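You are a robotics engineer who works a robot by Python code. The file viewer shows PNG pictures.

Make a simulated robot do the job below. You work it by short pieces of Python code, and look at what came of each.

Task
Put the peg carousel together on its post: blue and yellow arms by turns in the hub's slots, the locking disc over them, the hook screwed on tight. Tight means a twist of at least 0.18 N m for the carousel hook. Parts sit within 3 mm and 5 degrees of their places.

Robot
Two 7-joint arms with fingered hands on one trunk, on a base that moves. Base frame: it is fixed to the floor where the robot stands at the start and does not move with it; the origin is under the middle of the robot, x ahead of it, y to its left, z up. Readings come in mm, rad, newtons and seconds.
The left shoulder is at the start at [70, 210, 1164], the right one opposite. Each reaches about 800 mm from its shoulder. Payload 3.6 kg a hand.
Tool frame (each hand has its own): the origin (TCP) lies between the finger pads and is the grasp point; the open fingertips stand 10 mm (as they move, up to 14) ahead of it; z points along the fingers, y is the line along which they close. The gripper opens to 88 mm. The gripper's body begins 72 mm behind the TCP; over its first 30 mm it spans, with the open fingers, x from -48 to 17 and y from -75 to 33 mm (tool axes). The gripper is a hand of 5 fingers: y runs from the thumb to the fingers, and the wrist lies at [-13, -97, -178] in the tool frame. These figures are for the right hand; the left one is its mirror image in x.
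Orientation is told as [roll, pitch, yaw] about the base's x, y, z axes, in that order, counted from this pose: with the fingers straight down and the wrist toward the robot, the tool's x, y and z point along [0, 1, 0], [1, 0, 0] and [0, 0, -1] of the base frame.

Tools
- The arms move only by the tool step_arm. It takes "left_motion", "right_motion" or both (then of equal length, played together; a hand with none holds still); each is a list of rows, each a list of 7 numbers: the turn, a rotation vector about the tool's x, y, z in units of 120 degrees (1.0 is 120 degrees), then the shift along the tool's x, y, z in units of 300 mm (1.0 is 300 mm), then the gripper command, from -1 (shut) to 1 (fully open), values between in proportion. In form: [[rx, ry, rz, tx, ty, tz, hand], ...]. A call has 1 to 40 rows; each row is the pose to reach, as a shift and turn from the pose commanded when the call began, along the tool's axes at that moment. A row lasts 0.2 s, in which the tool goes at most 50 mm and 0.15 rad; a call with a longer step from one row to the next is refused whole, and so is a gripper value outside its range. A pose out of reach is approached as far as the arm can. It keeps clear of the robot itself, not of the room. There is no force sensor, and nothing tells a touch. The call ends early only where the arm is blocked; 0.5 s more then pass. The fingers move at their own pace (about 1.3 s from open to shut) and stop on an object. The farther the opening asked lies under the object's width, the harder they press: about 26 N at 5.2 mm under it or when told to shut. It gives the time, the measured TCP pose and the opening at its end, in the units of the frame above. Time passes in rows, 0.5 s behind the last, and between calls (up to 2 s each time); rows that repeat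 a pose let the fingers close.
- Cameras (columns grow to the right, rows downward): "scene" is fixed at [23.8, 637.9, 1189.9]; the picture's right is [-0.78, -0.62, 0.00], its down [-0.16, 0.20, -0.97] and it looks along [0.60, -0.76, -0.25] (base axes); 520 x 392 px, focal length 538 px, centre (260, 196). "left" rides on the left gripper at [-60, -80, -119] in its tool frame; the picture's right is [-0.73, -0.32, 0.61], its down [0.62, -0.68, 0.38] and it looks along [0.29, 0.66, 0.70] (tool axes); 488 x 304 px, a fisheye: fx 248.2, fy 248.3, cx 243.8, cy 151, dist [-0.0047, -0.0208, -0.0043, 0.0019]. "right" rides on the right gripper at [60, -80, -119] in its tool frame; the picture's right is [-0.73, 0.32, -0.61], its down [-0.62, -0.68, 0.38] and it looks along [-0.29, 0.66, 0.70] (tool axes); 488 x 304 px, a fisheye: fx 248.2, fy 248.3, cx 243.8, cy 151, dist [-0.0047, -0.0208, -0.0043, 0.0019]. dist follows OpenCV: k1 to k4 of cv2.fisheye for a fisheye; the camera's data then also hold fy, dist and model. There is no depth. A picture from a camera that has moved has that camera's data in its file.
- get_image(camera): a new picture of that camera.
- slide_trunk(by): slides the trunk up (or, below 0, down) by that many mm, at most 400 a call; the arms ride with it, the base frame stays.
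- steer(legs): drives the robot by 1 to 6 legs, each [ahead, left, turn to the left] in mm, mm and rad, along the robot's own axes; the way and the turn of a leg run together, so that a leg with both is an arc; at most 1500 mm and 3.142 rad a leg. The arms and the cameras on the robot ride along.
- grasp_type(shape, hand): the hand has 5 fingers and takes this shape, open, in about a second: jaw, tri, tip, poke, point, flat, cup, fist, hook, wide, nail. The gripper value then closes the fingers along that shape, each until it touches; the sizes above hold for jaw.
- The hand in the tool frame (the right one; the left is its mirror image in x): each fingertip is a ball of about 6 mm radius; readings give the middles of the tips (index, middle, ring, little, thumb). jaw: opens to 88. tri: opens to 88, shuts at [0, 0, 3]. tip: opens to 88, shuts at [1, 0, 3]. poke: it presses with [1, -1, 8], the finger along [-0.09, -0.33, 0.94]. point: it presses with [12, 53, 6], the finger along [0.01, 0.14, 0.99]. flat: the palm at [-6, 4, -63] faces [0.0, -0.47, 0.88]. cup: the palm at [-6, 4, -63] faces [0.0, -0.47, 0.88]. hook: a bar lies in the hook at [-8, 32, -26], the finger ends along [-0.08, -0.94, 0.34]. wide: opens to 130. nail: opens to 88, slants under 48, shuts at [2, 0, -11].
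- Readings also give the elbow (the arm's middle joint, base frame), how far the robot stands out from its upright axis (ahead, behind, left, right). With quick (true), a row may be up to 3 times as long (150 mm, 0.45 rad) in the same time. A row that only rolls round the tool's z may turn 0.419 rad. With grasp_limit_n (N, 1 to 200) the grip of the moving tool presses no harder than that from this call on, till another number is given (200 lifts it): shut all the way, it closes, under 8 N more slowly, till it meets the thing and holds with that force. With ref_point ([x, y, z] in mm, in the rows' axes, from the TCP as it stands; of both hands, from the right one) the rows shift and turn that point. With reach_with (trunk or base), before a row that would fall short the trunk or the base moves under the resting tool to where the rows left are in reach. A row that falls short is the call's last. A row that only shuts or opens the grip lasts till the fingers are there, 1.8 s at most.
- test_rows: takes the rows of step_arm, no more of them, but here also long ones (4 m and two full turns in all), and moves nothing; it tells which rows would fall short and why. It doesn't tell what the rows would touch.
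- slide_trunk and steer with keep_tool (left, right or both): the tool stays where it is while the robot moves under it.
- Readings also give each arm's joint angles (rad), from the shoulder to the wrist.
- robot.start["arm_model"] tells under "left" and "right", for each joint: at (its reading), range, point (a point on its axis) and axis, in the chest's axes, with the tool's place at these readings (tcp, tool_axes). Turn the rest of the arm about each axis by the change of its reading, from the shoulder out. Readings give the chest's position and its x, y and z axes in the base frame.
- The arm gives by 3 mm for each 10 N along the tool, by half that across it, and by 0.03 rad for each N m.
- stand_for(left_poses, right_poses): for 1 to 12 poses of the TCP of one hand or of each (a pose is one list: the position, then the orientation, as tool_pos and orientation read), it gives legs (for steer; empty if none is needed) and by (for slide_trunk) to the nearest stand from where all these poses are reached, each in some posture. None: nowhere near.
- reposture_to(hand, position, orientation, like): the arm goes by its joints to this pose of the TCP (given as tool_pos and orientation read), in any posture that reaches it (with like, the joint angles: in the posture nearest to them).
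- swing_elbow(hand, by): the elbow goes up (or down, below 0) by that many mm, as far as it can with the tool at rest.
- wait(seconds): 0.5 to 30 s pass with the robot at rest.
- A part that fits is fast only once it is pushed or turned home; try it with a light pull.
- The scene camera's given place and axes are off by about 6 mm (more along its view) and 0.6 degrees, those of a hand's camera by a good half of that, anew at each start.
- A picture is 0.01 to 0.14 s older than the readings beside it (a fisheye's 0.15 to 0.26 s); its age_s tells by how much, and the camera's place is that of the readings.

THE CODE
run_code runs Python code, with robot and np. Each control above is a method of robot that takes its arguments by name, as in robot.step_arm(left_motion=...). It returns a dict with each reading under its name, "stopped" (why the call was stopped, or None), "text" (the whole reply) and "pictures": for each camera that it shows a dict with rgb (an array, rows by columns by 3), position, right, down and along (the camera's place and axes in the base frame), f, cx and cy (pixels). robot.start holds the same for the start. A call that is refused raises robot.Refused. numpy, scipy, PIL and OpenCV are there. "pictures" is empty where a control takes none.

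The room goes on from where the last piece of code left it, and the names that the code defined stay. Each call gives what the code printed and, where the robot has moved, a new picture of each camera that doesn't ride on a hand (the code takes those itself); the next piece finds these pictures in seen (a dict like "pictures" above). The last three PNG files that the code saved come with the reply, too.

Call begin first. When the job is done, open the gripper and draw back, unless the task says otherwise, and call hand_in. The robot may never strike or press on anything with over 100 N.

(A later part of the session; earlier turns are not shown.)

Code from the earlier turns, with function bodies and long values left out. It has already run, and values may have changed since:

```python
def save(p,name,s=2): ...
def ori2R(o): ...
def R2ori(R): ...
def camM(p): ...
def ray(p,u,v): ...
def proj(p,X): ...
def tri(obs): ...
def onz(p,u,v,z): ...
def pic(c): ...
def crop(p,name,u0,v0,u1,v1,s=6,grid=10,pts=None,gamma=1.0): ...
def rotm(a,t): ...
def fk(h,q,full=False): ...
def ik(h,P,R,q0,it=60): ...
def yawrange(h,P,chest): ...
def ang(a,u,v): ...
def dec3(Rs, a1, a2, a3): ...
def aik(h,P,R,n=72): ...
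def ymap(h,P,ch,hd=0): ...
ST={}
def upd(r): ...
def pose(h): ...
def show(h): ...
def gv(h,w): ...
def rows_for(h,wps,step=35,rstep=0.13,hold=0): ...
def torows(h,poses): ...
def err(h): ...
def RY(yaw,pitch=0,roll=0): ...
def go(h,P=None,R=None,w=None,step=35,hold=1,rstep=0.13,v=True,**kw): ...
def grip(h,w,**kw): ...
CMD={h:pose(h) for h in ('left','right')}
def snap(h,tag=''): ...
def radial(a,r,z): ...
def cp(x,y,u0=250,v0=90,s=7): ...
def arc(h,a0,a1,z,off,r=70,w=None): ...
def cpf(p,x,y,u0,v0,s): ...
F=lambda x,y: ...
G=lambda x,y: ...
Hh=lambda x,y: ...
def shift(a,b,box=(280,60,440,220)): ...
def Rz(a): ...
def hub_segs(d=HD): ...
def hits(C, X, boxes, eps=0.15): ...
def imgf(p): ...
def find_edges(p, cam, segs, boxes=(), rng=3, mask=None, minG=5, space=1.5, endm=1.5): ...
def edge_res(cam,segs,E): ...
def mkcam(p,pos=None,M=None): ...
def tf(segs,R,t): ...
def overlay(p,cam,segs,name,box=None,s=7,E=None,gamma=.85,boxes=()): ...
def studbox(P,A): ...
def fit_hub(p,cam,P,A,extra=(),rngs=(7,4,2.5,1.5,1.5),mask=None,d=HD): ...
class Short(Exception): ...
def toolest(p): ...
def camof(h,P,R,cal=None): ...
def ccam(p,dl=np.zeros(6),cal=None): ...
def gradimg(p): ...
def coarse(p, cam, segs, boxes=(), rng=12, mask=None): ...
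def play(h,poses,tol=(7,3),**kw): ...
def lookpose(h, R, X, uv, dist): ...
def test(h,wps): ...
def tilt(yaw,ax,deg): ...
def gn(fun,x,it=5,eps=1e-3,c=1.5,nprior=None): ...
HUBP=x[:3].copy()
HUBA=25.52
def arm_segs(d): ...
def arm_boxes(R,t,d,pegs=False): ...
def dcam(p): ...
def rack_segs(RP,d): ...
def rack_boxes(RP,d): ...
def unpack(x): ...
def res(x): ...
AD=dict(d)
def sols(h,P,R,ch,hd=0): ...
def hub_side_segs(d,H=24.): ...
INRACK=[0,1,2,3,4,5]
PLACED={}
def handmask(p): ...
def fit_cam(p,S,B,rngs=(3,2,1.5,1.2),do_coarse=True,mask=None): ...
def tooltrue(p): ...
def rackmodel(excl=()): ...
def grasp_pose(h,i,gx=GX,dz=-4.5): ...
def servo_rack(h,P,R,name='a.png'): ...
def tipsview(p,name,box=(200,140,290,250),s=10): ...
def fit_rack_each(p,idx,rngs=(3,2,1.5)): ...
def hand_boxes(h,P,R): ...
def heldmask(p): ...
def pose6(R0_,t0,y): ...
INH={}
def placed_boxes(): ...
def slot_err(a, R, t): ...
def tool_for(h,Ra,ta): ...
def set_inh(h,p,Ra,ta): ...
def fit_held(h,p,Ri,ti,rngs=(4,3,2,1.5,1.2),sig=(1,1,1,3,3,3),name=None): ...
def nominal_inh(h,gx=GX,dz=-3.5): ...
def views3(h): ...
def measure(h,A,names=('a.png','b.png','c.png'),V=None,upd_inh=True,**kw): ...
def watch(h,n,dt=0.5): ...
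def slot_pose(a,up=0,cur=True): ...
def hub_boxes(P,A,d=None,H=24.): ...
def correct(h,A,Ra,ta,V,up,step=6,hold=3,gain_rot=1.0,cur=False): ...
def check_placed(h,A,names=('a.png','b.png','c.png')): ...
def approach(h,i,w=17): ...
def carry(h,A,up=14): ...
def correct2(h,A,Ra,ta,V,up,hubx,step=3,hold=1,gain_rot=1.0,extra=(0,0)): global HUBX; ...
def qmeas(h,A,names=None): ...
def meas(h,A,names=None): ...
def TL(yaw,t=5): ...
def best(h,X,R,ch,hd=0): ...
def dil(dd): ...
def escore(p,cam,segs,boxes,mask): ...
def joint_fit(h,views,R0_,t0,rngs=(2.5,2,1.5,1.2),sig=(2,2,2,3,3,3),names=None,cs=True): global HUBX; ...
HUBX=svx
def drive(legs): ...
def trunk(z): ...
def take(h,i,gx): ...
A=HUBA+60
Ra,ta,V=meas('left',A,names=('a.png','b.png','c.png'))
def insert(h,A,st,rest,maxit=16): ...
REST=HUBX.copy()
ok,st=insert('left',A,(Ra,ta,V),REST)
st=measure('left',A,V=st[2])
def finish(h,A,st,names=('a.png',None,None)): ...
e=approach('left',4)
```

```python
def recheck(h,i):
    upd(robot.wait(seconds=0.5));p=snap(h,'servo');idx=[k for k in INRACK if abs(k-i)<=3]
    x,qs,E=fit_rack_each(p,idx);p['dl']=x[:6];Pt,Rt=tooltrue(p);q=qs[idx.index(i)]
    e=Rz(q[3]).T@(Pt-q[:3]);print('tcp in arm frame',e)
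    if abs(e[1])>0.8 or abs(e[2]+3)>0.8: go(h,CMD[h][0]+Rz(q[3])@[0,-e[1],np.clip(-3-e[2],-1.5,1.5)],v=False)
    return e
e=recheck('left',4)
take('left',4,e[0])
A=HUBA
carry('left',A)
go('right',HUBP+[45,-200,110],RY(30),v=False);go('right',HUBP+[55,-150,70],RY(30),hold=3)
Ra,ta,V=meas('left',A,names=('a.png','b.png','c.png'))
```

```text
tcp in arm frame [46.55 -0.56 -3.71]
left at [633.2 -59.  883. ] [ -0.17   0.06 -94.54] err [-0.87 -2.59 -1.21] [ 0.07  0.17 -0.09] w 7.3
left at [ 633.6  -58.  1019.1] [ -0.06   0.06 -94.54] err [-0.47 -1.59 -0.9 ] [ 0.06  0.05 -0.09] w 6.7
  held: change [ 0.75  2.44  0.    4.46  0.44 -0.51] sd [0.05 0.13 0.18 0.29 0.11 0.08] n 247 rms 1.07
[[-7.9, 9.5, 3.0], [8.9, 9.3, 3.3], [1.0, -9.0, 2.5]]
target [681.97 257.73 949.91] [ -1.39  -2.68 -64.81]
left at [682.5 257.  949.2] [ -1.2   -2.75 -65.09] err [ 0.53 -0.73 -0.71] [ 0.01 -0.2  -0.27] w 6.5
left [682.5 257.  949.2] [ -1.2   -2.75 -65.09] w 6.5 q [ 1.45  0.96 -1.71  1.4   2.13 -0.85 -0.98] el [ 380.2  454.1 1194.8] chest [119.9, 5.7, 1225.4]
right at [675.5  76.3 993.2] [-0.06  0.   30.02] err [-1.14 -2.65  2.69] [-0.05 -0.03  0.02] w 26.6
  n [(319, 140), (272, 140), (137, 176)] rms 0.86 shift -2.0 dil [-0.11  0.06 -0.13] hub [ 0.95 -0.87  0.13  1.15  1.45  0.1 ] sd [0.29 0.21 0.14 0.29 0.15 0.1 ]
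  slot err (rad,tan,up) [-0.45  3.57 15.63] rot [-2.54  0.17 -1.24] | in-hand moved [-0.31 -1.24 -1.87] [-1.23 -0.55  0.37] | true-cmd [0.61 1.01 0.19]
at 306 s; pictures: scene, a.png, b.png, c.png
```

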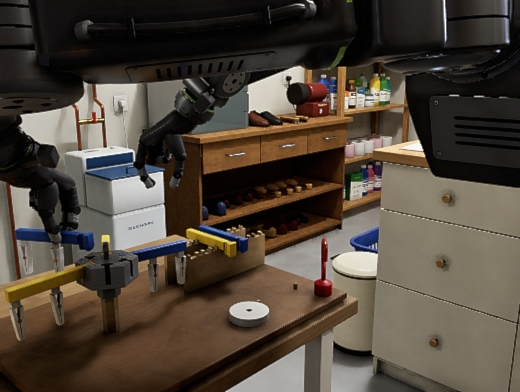

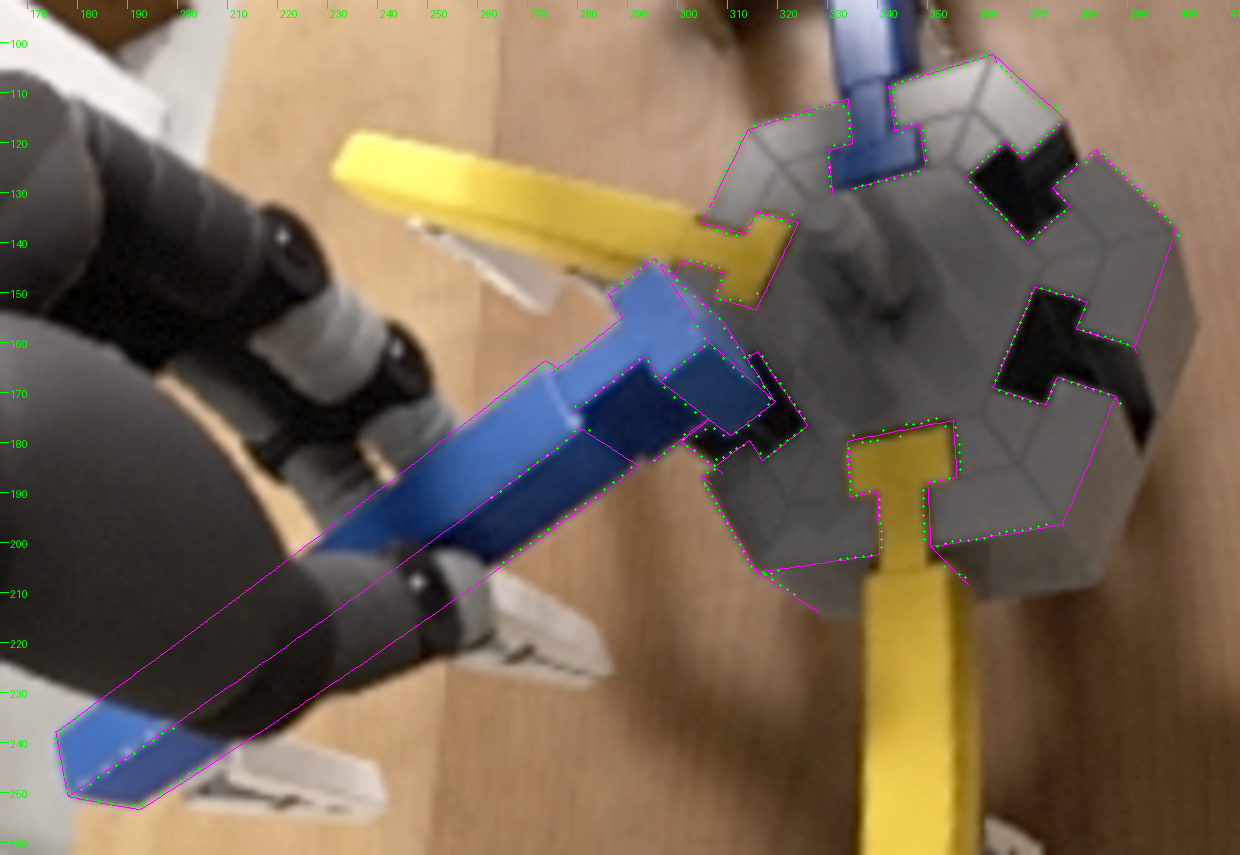

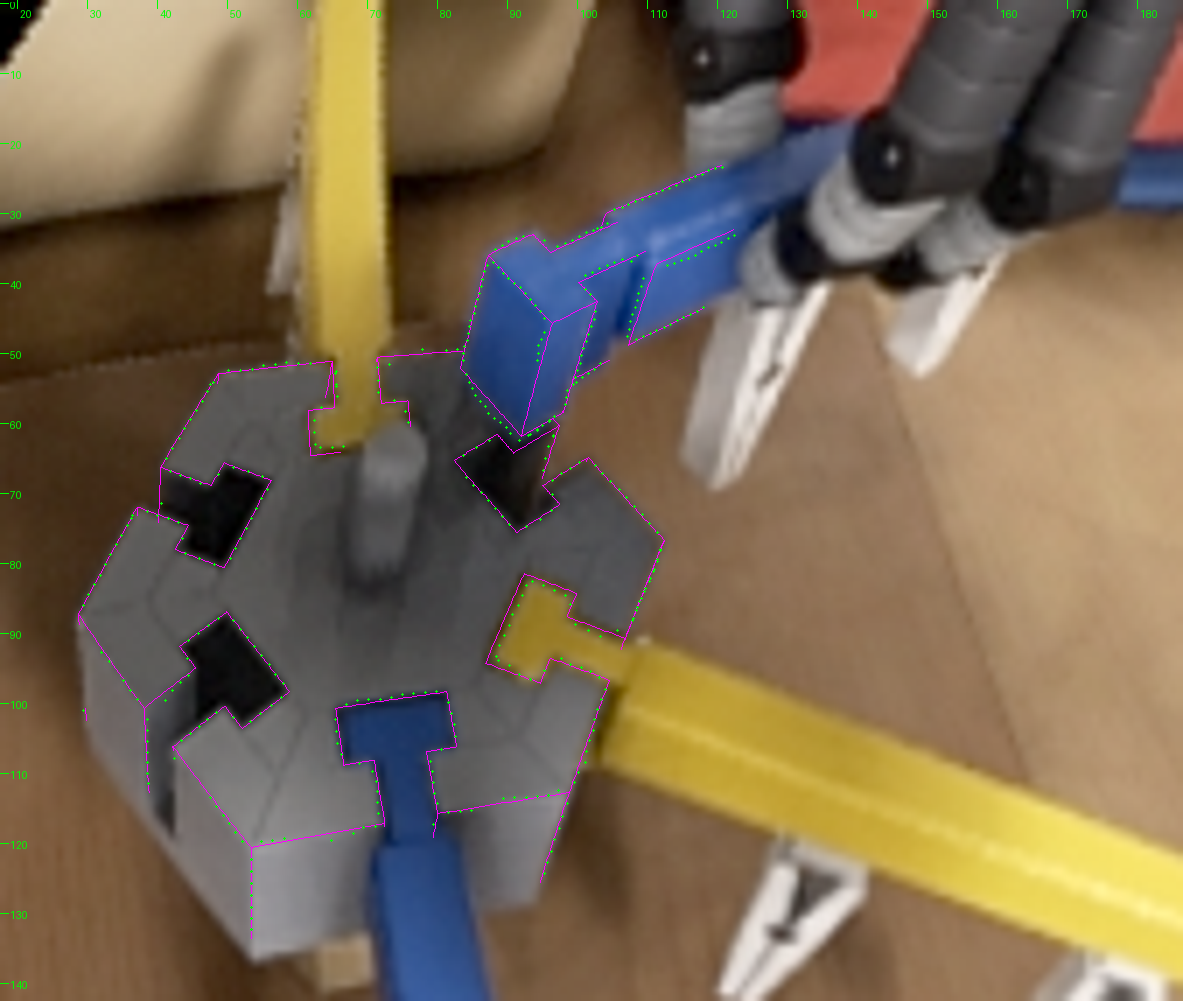

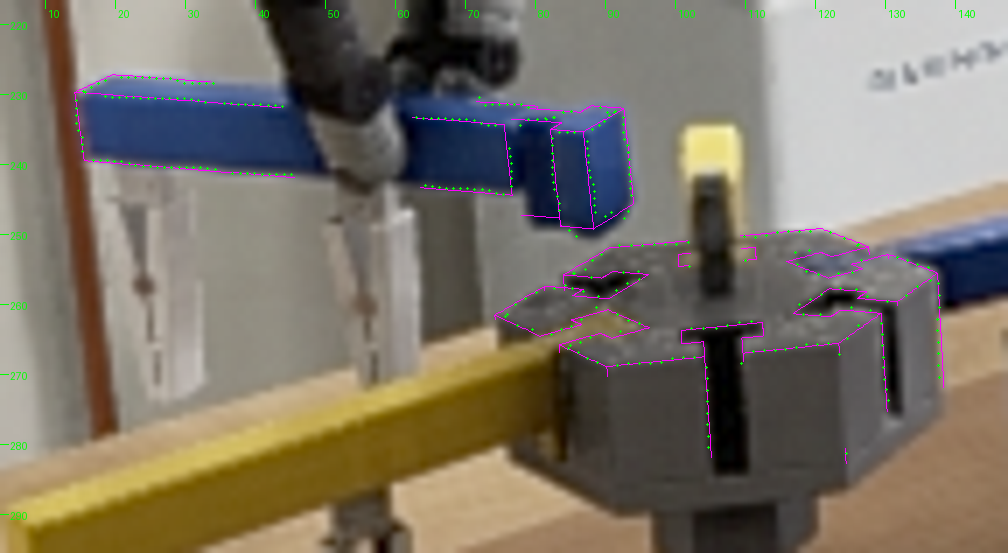

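```python
REST=HUBX.copy()
ok,st=insert('left',A,(Ra,ta,V),REST);print(ok)
st=measure('left',A,V=st[2],names=('a.png','b.png',None))
```

```text
307.3 err [-0.44 -4.82  6.73] rot [ 1.05 -0.36  4.66] hub [ 0.96 -0.88  0.07  1.08  1.46  0.15] tool [ -1.17  -0.12 -63.62] inh [-47.22   3.88  -5.39]
308.1 err [-1.27 -2.41  4.84] rot [-1.58  1.88  1.92] hub [ 0.87 -0.54  0.11  0.97  1.61  0.13] tool [ -1.52  -0.97 -67.36] inh [-47.8    3.94  -6.1 ]
308.9 err [-0.71  0.78  3.42] rot [0.33 0.12 0.27] hub [ 0.99 -0.64  0.13  1.06  1.64  0.18] tool [  0.02   0.45 -68.99] inh [-47.81   3.95  -6.18]
309.7 err [-0.25  1.07  1.71] rot [0.32 0.52 0.01] hub [ 1.04 -0.48  0.04  0.98  1.66  0.22] tool [  0.16   0.33 -69.13] inh [-47.62   3.76  -6.23]
310.4 err [0.27 0.82 1.15] rot [ 0.95  0.26 -2.39] hub [ 1.05 -0.47  0.04  1.05  1.79  0.25] tool [  0.72   0.19 -69.23] inh [-47.47   2.33  -7.02]
311.2 err [ 0.44 -0.45  0.17] rot [ 1.98 -1.2  -1.01] hub [ 1.19 -0.43  0.11  0.74  1.96  0.01] tool [  1.23  -0.45 -67.65] inh [-46.66   2.36  -6.3 ]
311.9 err [ 0.09 -0.29 -3.31] rot [ 0.53 -2.12 -0.57] hub [ 0.91 -0.54  0.01  0.93  1.87  0.16] tool [  0.92  -1.73 -66.84] inh [-46.86   2.01  -4.82]
312.6 err [ 0.3  -0.53 -6.37] rot [-0.13 -1.01 -0.33] hub [ 0.84 -0.29  0.1   1.1   1.91  0.44] tool [ -0.05  -2.06 -66.46] inh [-46.73   2.12  -5.17]
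313.4 err [ -0.36  -0.28 -11.53] rot [-0.22 -0.35  0.16] hub [ 0.69 -0.58  0.16  1.21  1.43  0.22] tool [ -0.4   -2.09 -66.44] inh [-46.71   2.24  -4.89]
314.4 err [  0.29  -0.66 -15.6 ] rot [-0.17 -0.08  0.11] hub [ 0.87 -0.36  0.1   0.98  1.78  0.25] tool [ -0.65  -1.99 -66.59] inh [-46.27   2.11  -5.11]
315.4 err [  0.07  -0.95 -19.37] rot [-1.55 -0.5   0.27] hub [ 1.01 -0.37  0.16  1.03  1.66  0.05] tool [ -0.48  -1.88 -66.76] inh [-46.62   2.22  -4.51]
316.2 err [ -0.54  -0.28 -19.88] rot [-0.6   0.88 -0.14] hub [ 1.21 -0.43  0.17  1.06  1.63  0.08] tool [ -0.68  -0.95 -66.9 ] inh [-46.36   2.26  -6.32]
True
  n [(428, 96), (270, 72), (125, 120)] rms 0.88 shift -0.5 dil [ 0.05  0.02 -0.05] hub [ 1.21 -0.43  0.17  1.06  1.63  0.08] sd [0.31 0.22 0.17 0.4  0.22 0.12]
  slot err (rad,tan,up) [ -0.55  -0.27 -19.86] rot [-0.59  0.89 -0.14] | in-hand moved [-0.01 -0.01 -0.02] [ 0.01 -0.01  0.01] | true-cmd [ 0.08  0.05 -0.4 ]
at 316 s; pictures: scene, a.png, b.png
```

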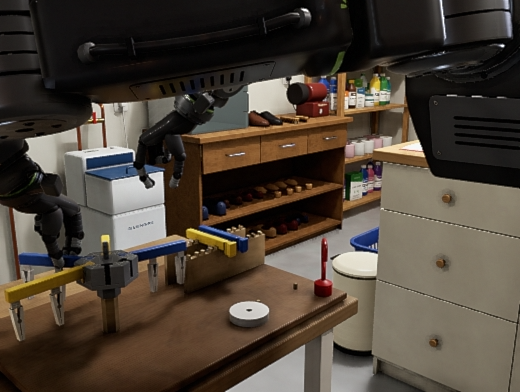

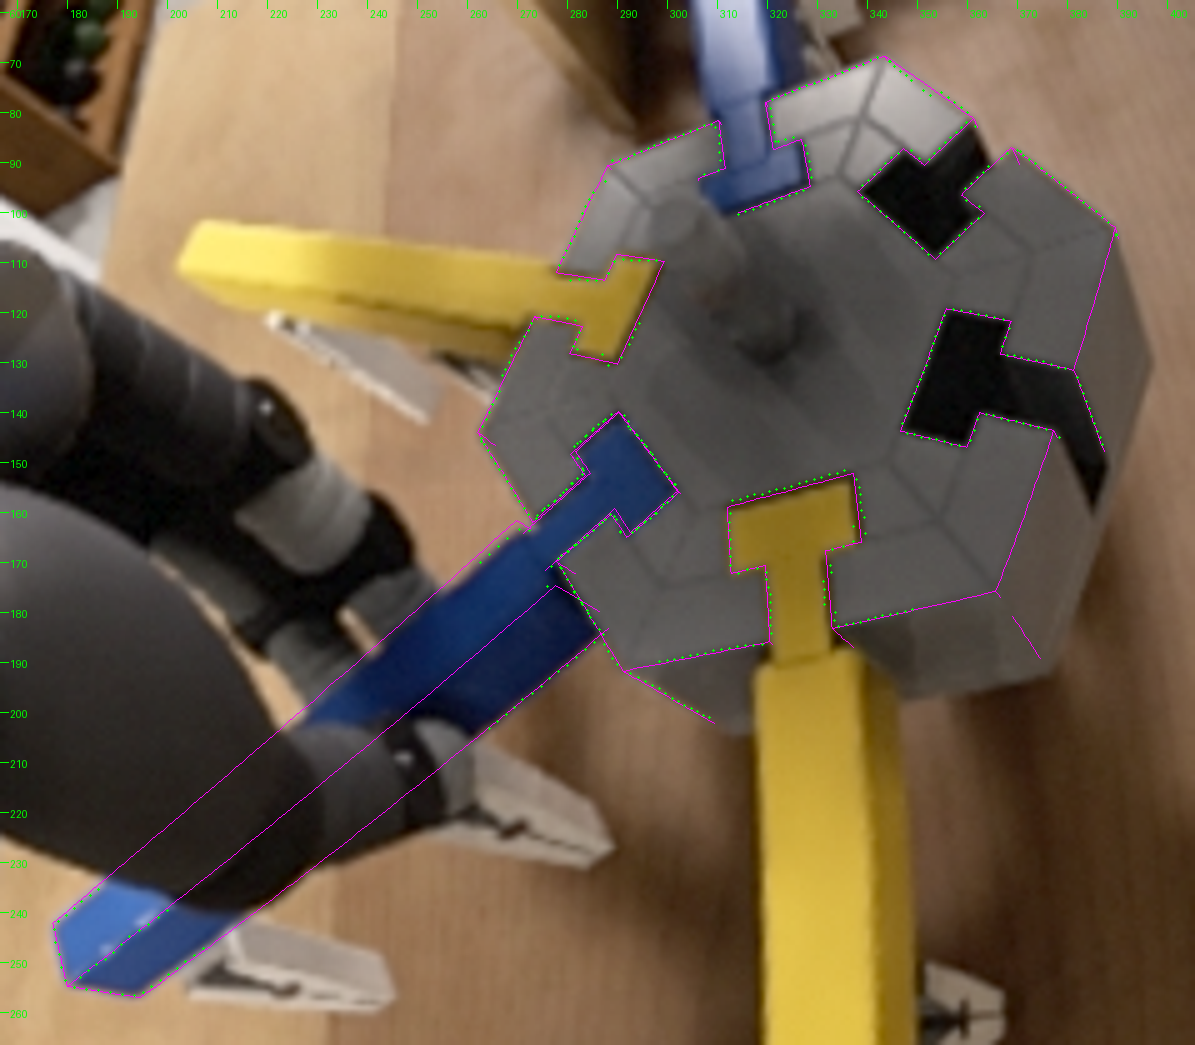

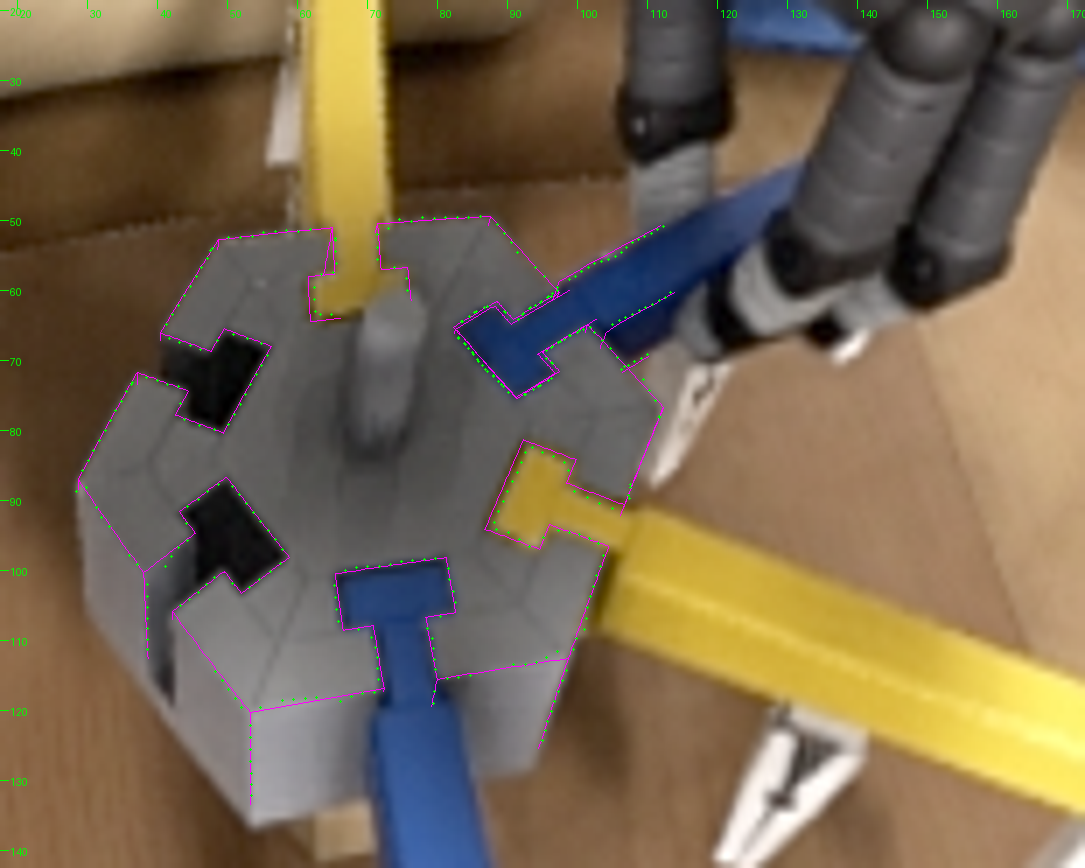

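```python
finish('left',A,st,names=(None,None,'c.png'))
go('right',[600,-100,1050],RY(30),v=False);go('right',[520,-330,1060],RY(40))
e=approach('left',3)
e=recheck('left',3)
```

```text
n [(343, 137), (263, 127), (121, 180)] rms 0.87 shift 1.0 dil [-0.22 -0.02  0.01] hub [ 1.06 -0.35  0.15  1.04  1.82 -0.03] sd [0.31 0.22 0.17 0.34 0.2  0.11]
placed 25.52 [ -1.2    0.02 -19.88] [-0.64  2.25  0.45]
right at [ 520.3 -328.5 1060. ] [ 0.17 -0.06 40.05] err [0.3 1.5 0. ] [0.17 0.07 0.05] w 26.6
left at [638.5 -30.2 903.4] [ -0.06   0.   -94.31] err [ 1.87 -1.03 -0.81] [ 0.    0.06 -0.01] w 16.0
rack shifts [-0.03  0.75  0.  ] true-cmd [ 1.85 -1.28 -0.42]
left at [634.  -29.8 886.3] [ -0.06   0.   -94.31] err [-0.8  -2.67 -0.34] [ 0.    0.06 -0.01] w 16.0
tcp in arm frame [46.01 -0.84 -2.21] tips [[-6.7, 14.2, 4.3], [8.0, 15.4, 3.0], [-0.1, -14.8, 3.2]]
tcp in arm frame [46.64  0.32 -3.04]
at 333 s; pictures: scene, c.png, a.png
```

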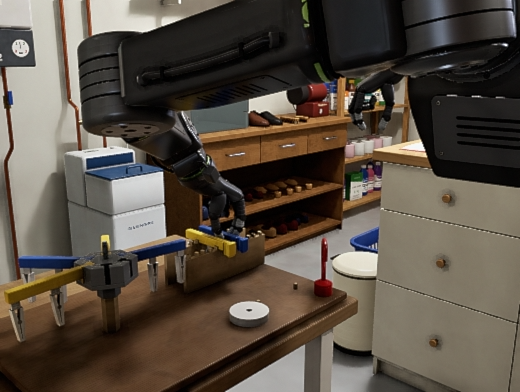

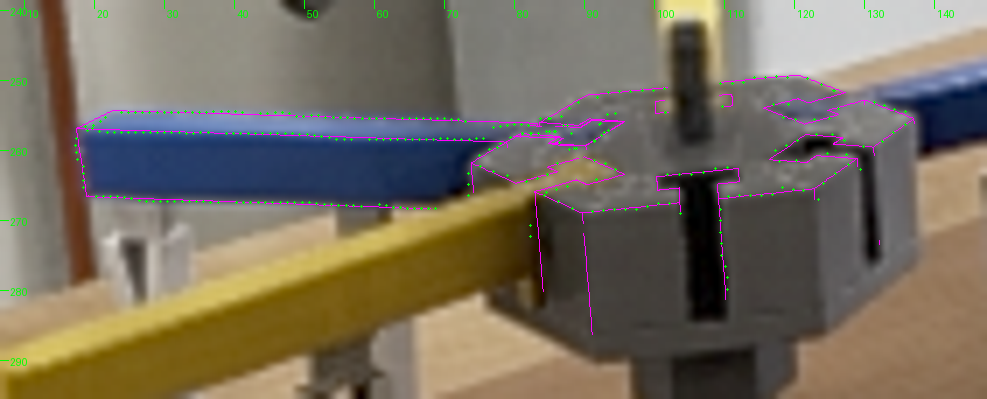

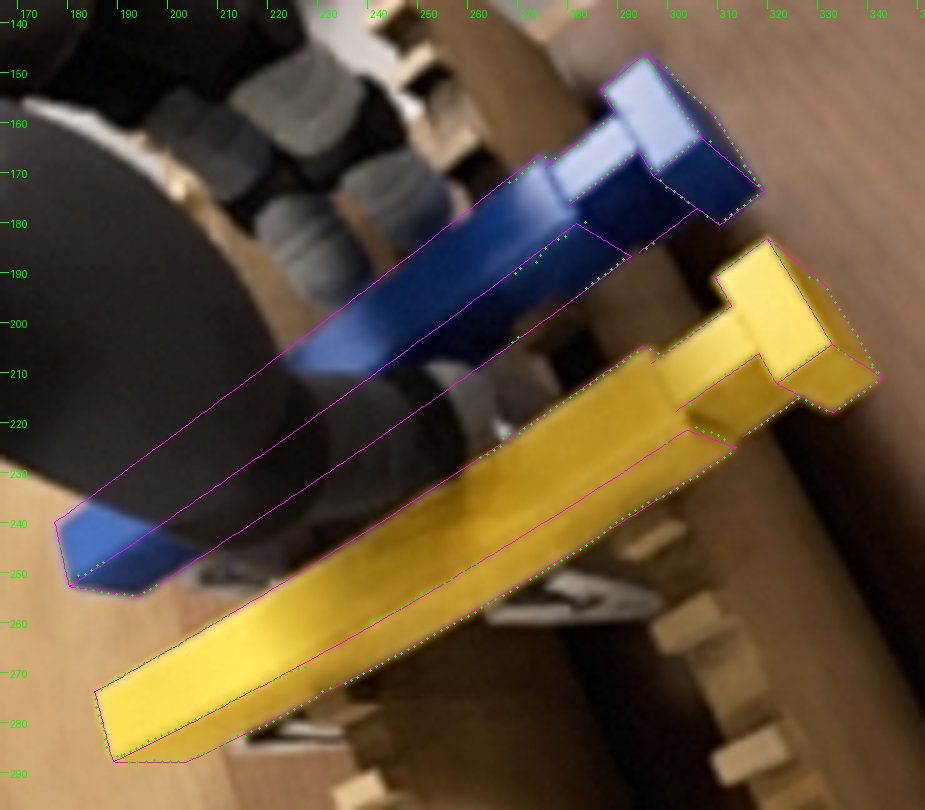

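```python
take('left',3,e[0])
go('left',[620,60,1065],RY(-70))
drive([[-55,-10,0],[0,0,float(np.radians(24))]]);show('left');show('right')
A=HUBA+120
P,R=tool_for('left',*slot_pose(A,AD['hh']+14));print(P,np.degrees(R2ori(R)))
ch=np.array(ST['chest position']);hd=np.degrees(ST['robot x, y, heading'][2])
print(sols('left',P,R,ch,hd),sols('right',HUBP+[153,-120,70],RY(50),ch,hd))
ps=rows_for('left',[(np.r_[P[:2],1030],R,0),(P-[0,0,35],R,0)],step=50,rstep=.15)
print(len(ps),robot.test_rows(left_motion=torows('left',ps))['text'])
```

```text
left at [634.2 -27.8 885. ] [ -0.06   0.17 -94.25] err [-0.66 -1.5  -0.85] [0.18 0.04 0.04] w 5.8
left at [ 632.1  -28.  1018.2] [ -0.06   0.17 -94.14] err [-2.76 -1.7  -1.8 ] [0.18 0.04 0.16] w 4.7
  held: change [ 0.19 -2.55  0.28  1.7   0.11  2.64] sd [0.05 0.12 0.18 0.27 0.11 0.08] n 242 rms 1.09
[[-6.7, 7.0, 3.3], [5.8, 8.9, 3.2], [1.8, -11.1, 2.6]]
left at [ 620.2   58.  1063.6] [  0.23   0.11 -70.02] err [ 0.2 -2.  -1.4] [ 0.19 -0.18 -0.02] w 3.6
[62.2, -6.5, 0.419] [66.9, -3.2, 1230.3] [559.0, 267.0, 455.0, 584.0]
left [ 503.2  246.  1064.3] [  0.17   0.17 -46.29] w 4.5 q [ 1.81  0.7  -1.84  1.81  1.84 -0.79 -0.2 ] el [ 196.4  479.3 1281.1] chest [66.9, -3.2, 1230.3]
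right [ 567.9 -149.  1057.9] [ 0.23 -0.11 63.77] w 26.6 q [ 1.97  1.7  -1.91  2.18  1.71 -1.01 -0.25] el [ 329.8 -450.8 1217.6] chest [66.9, -3.2, 1230.3]
[569.14 266.14 954.11] [ 1.95 -1.63 58.08]
['A m=0.23 q=[ 1.87  0.02 -2.34  1.49  1.33 -1.19  2.14] el=[ 321.  325. 1303.]', 'B m=0.23 q=[ 1.87  0.02 -2.34  1.49 -1.82  1.19 -1.  ] el=[ 321.  325. 1303.]'] ['A m=0.71 q=[ 1.59  0.54 -1.85  1.04  1.7  -0.7   0.04] el=[ 521. -178. 1228.]', 'B m=0.10 q=[ 0.99  0.26 -0.37  1.04 -2.49  1.31  2.88] el=[ 483. -122. 1089.]']
16 every row is in reach
left fingertips at the last pose, as now bent (base frame): [[580.0, 270.0, 915.0], [569.0, 276.0, 917.0], [551.0, 272.0, 975.0], [541.0, 275.0, 979.0], [566.0, 256.0, 917.0]]
at 343 s; pictures: scene, b.png
```

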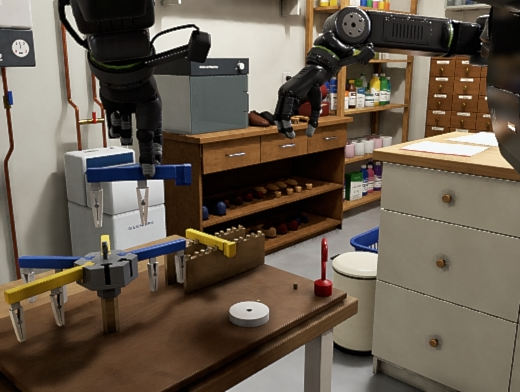

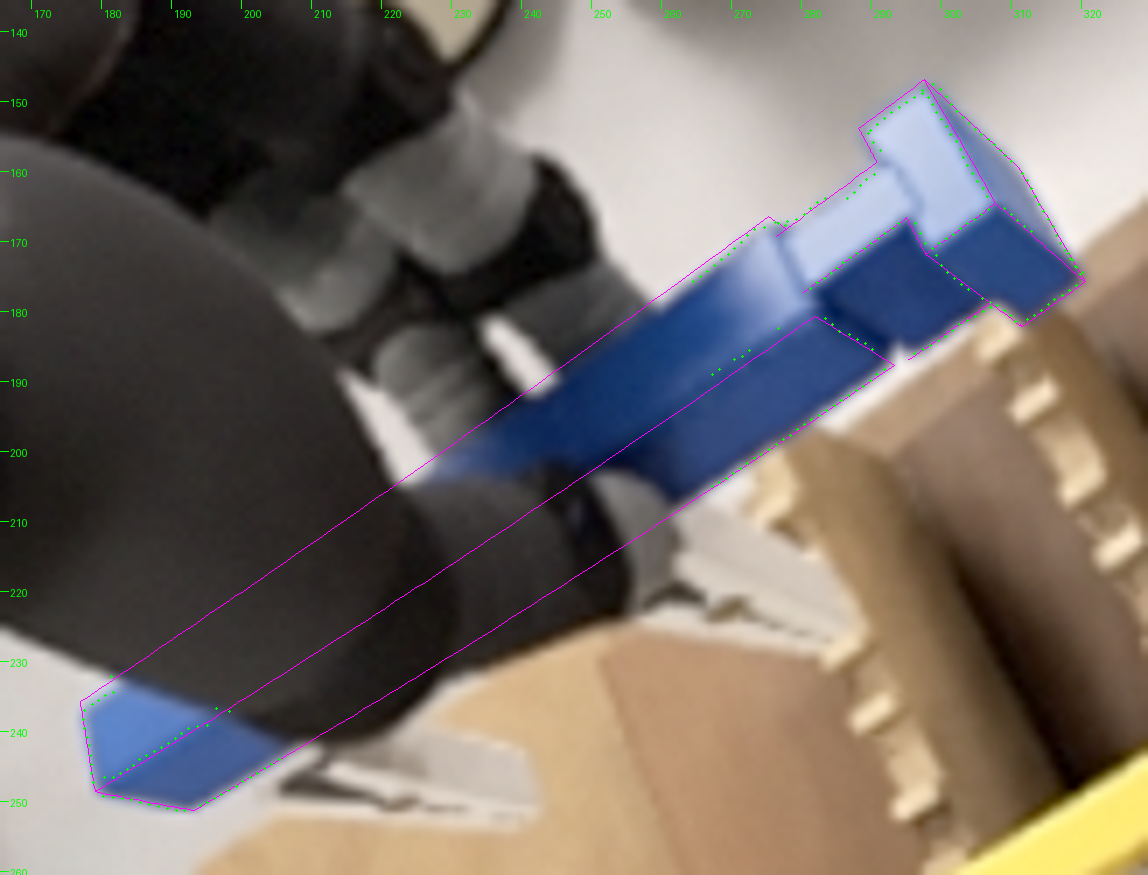

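```python
p=snap('left','held');INH['left']=fit_held('left',p,*INH['left'],rngs=(5,4,3,2,1.5),sig=(1,2,.2,2,.5,3))
carry('left',A,up=18)
go('right',HUBP+[120,-170,110],RY(50),v=False);go('right',HUBP+[145,-120,70],RY(50),hold=3);show('right')
Ra,ta,V=meas('left',A,names=('a.png','b.png','c.png'))
```

```text
held: change [-2.71  6.17 -0.06  3.22  1.74 -4.38] sd [0.06 0.15 0.19 0.38 0.23 0.16] n 185 rms 1.49
target [565.76 265.69 956.49] [ 0.45 -4.76 53.63]
left at [567.1 265.  955.9] [ 0.69 -4.64 53.46] err [ 1.34 -0.69 -0.59] [ 0.05  0.25 -0.15] w 5.0
left [567.1 265.  955.9] [ 0.69 -4.64 53.46] w 5.0 q [ 1.81  0.13 -2.22  1.59  1.11 -1.28  2.15] el [ 311.9  352.1 1285.2] chest [67.0, -3.3, 1229.4]
right at [769.1 111.2 992.4] [-0.06 -0.06 50.08] err [2.46 2.25 1.89] [ 0.01 -0.08  0.08] w 26.6
right [769.1 111.2 992.4] [-0.06 -0.06 50.08] w 26.6 q [ 1.6   0.57 -1.85  1.11  1.65 -0.7   0.1 ] el [ 523.7 -185.2 1231.3] chest [68.3, -1.4, 1235.1]
  n [(327, 118), (211, 68), (63, 79)] rms 0.83 shift -1.0 dil [-0.03 -0.05  0.18] hub [ 1.6  -0.19  0.12  0.44  2.17 -0.03] sd [0.31 0.25 0.21 0.46 0.32 0.11]
  slot err (rad,tan,up) [ 0.15  1.55 18.24] rot [-2.66  3.3  -1.15] | in-hand moved [ 0.29 -1.01 -1.31] [-2.01 -3.06  1.47] | true-cmd [ 1.55  1.7  -0.55]
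at 353 s; pictures: scene, a.png, b.png, c.png
```

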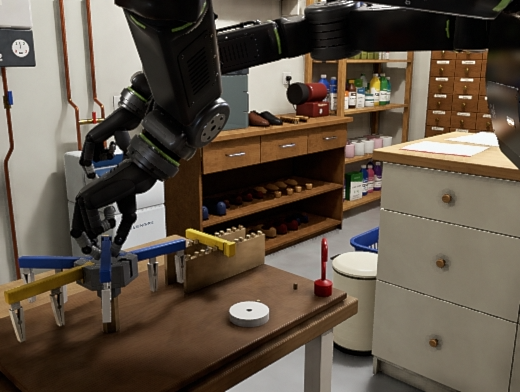

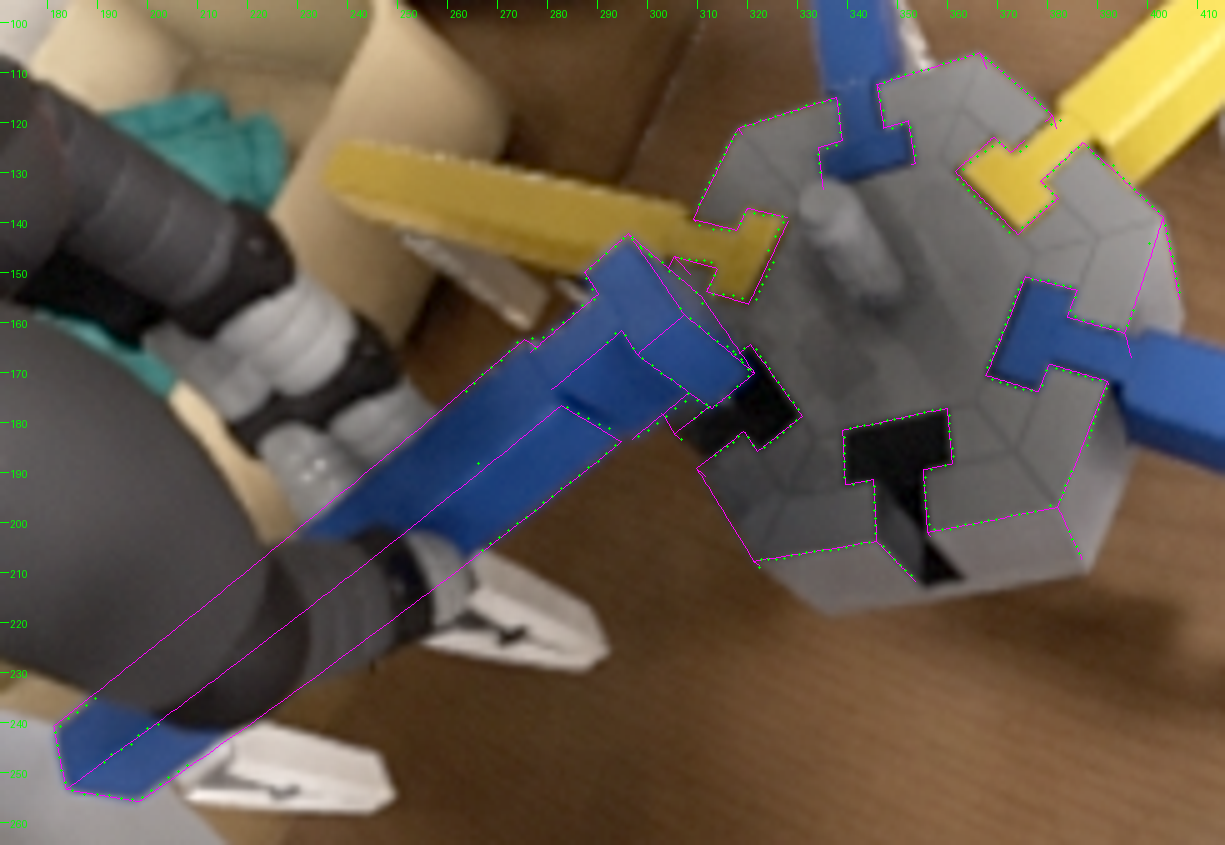

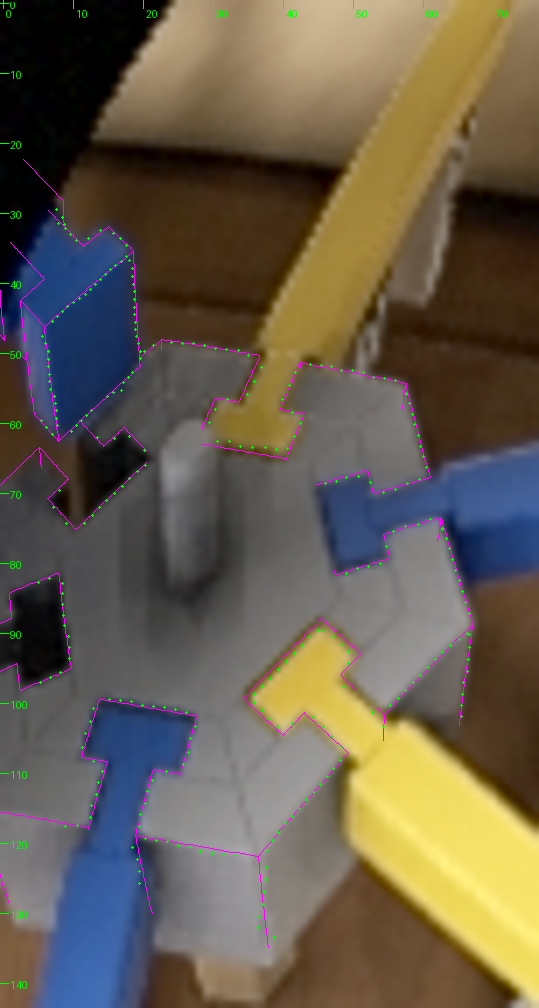

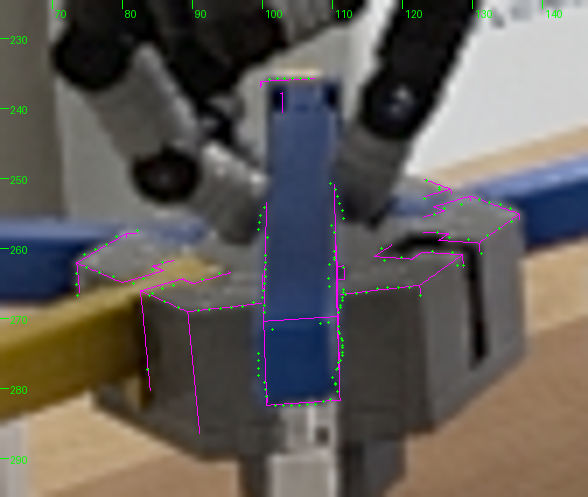

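```python
go('right',HUBP+[116,-88,70],RY(76),hold=3);show('right')
Ra,ta,V=meas('left',A,names=('a.png','b.png','c.png'))
REST=HUBX.copy()
correct2('left',A,Ra,ta,V,8,REST,step=5);Ra,ta,V=qmeas('left',A,names=('a.png','b.png','c.png'))
```

```text
right at [738.7 141.1 992.9] [ 0.    0.17 75.97] err [1.06 0.15 2.39] [-0.17  0.04 -0.03] w 26.6
right [738.7 141.1 992.9] [ 0.    0.17 75.97] w 26.6 q [ 1.49  0.5  -1.63  0.98  1.9  -0.87 -0.57] el [ 517.7 -165.9 1210.1] chest [68.2, -1.3, 1235.1]
  n [(326, 110), (249, 119), (66, 92)] rms 0.81 shift -2.0 dil [-0.09 -0.02 -0.04] hub [ 1.38 -0.32  0.11  0.42  2.19  0.04] sd [0.3  0.25 0.2  0.4  0.28 0.1 ]
  slot err (rad,tan,up) [ 0.36  2.3  19.4 ] rot [ 0.94  4.59 -1.29] | in-hand moved [-0.11 -0.32 -1.21] [ 2.94 -0.64  0.36] | true-cmd [ 1.24  1.46 -0.52]
355.7 err [0.11 3.22 8.54] rot [-2.13 -0.2  -2.78] hub [ 1.24 -0.18  0.17  0.64  2.21 -0.08] tool [ 5.11 -5.61 54.39] inh [-47.55  -2.35  -5.69]
at 356 s; pictures: scene, a.png, b.png, c.png
```

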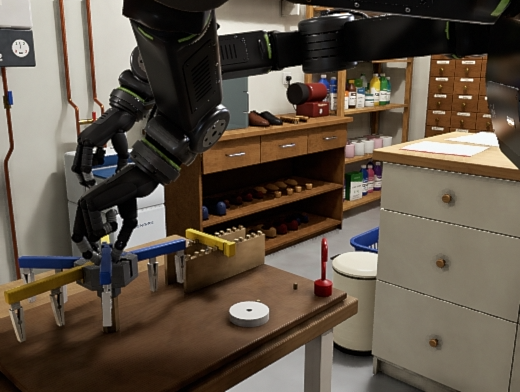

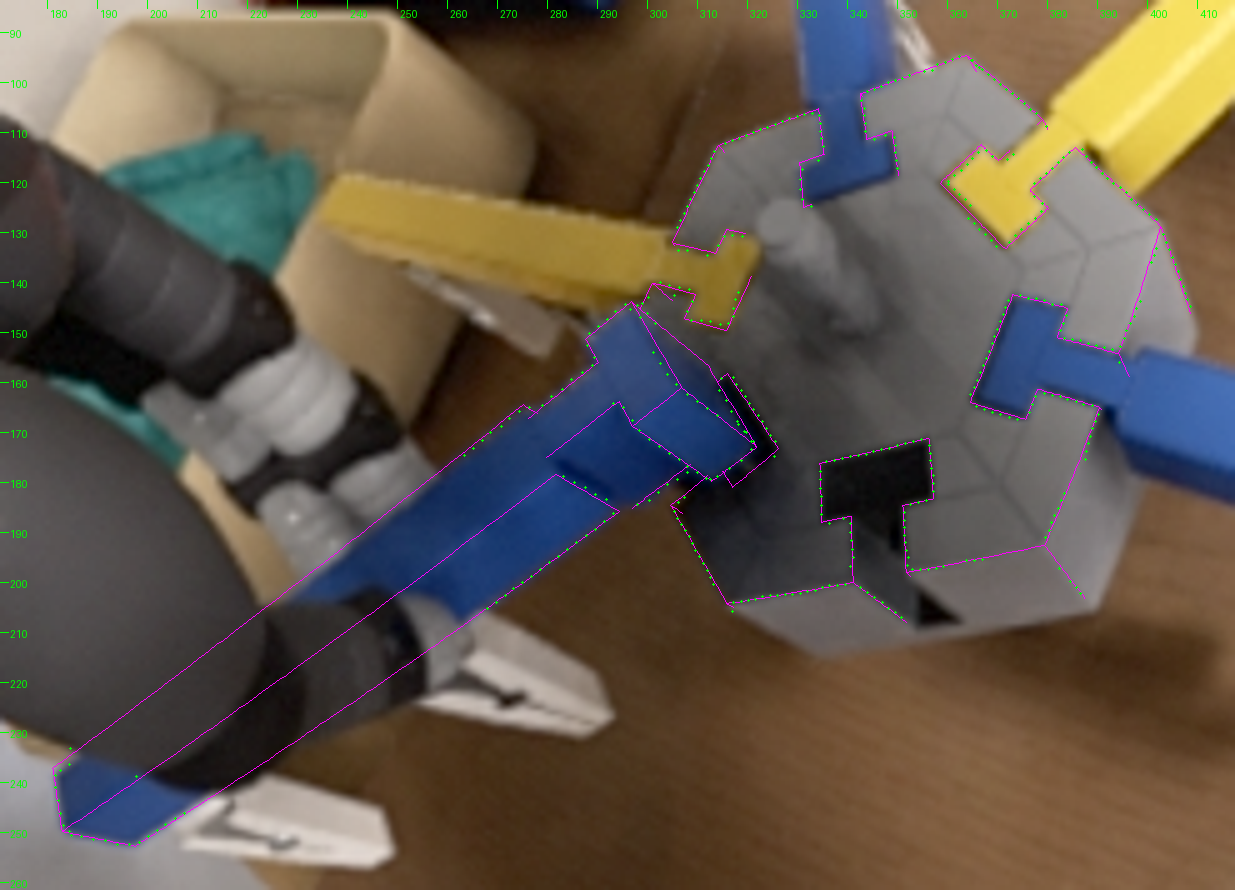

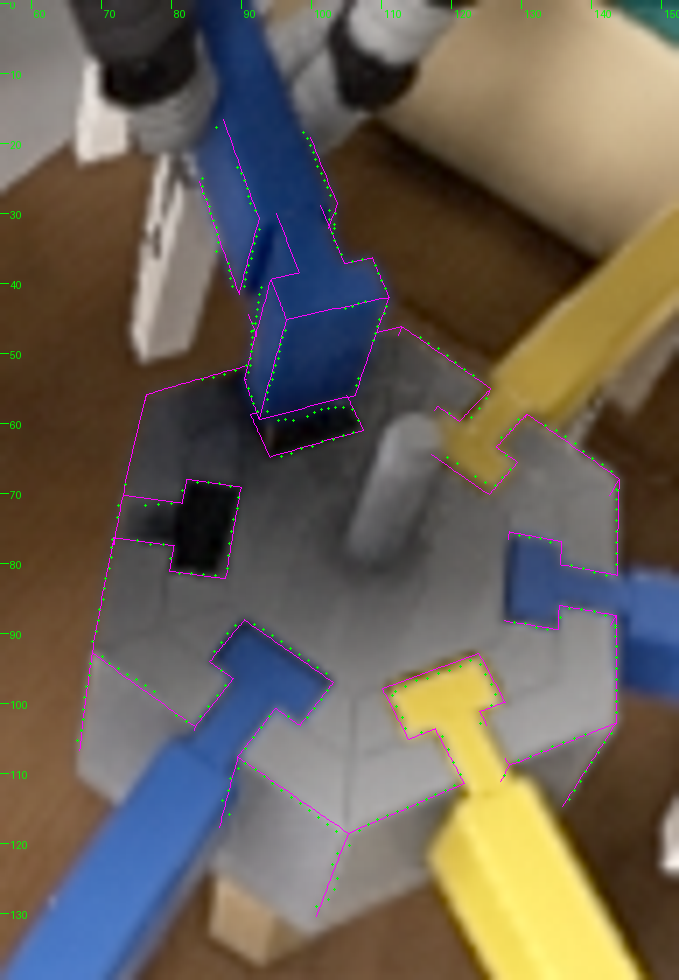

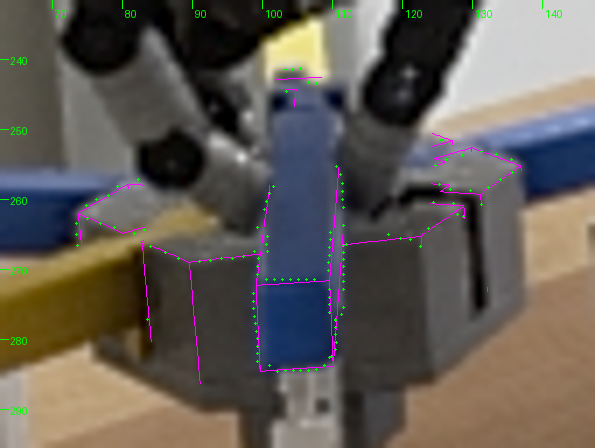

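```python
ok,st=insert('left',A,(Ra,ta,V),REST,maxit=18);print(ok)
st=measure('left',A,V=st[2],names=('a.png','b.png',None));show('left')
```

```text
356.6 err [ 1.43 -2.43  3.79] rot [ 2.78 -0.53  3.22] hub [ 1.59 -0.12  0.18  0.49  2.22  0.19] tool [ 4.82 -3.42 57.4 ] inh [-46.82   1.34  -4.55]
357.3 err [-0.18  1.35  4.16] rot [0.92 0.1  0.42] hub [ 1.47 -0.28  0.2   0.67  2.2  -0.28] tool [ 4.28 -5.52 54.66] inh [-46.96   0.35  -4.86]
357.9 err [-0.3   0.78  3.4 ] rot [ 0.29  0.38 -0.02] hub [ 1.63 -0.07  0.16  0.75  2.26 -0.01] tool [ 4.24 -6.09 54.56] inh [-46.72   0.44  -4.69]
358.6 err [ 0.22 -0.7   1.07] rot [-2.05  0.61 -0.06] hub [ 1.43 -0.21  0.1   0.63  2.44 -0.02] tool [ 4.29 -6.12 54.58] inh [-46.75  -0.06  -5.  ]
359.1 err [-0.19  0.04  0.5 ] rot [-1.09  0.17 -0.17] hub [ 1.27 -0.25  0.12  0.43  2.59  0.01] tool [ 4.46 -4.67 54.69] inh [-46.79   0.02  -4.91]
359.8 err [-0.11  0.81  0.44] rot [ 0.2   1.42 -0.71] hub [ 1.47 -0.56  0.14  0.48  1.99  0.15] tool [ 4.34 -4.07 54.87] inh [-46.68  -0.45  -6.88]
360.6 err [ 0.2   0.27 -1.6 ] rot [-1.17 -0.58 -0.56] hub [ 0.71 -0.11  0.07  0.26  1.88 -0.13] tool [ 5.43 -4.1  55.19] inh [-46.59  -0.74  -5.74]
361.6 err [ 0.14  0.16 -3.36] rot [ 1.58 -0.05 -2.93] hub [ 0.25 -0.19 -0.04  0.6   1.29  0.65] tool [ 5.3  -3.39 55.66] inh [-46.05  -2.57  -6.09]
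362.9 err [-0.42  0.4  -8.62] rot [-1.13  0.73 -2.03] hub [ 1.22 -1.21  0.2   1.94  1.9  -0.16] tool [ 5.66 -4.   57.  ] inh [-47.13  -4.64  -6.84]
364.0 err [  0.17  -0.09 -13.56] rot [ 0.99 -1.    0.14] hub [ 1.36 -0.36  0.13  0.3   2.31 -0.16] tool [ 5.78 -2.53 58.37] inh [-45.84  -3.34  -5.76]
365.2 err [ -1.14  -0.39 -18.93] rot [ 1.14 -0.34  0.74] hub [ 0.79  0.16 -0.02  0.59  2.3   0.02] tool [ 5.12 -3.19 58.43] inh [-47.56  -2.85  -5.5 ]
365.8 err [ -0.86  -0.79 -19.77] rot [-2.03  0.36  1.39] hub [ 1.56  0.08  0.1   0.43  2.18 -0.17] tool [ 4.76 -3.8  58.  ] inh [-46.54  -2.21  -5.81]
True
  n [(452, 81), (256, 55), (8, 87)] rms 0.83 shift 0.0 dil [-0.09  0.11  0.08] hub [ 1.56  0.08  0.1   0.43  2.18 -0.17] sd [0.35 0.28 0.26 0.42 0.3  0.12]
  slot err (rad,tan,up) [ -0.86  -0.81 -19.75] rot [-2.17  0.36  1.39] | in-hand moved [-0.01 -0.02 -0.02] [-0.14 -0.01 -0.01] | true-cmd [0.32 0.49 0.25]
left [569.6 265.6 920.5] [ 5.04 -3.67 57.98] w 4.8 q [ 1.73  0.04 -2.24  1.44  1.18 -1.32  2.12] el [ 327.   330.9 1258.7] chest [68.6, -3.4, 1227.1]
at 366 s; pictures: scene, a.png, b.png
```

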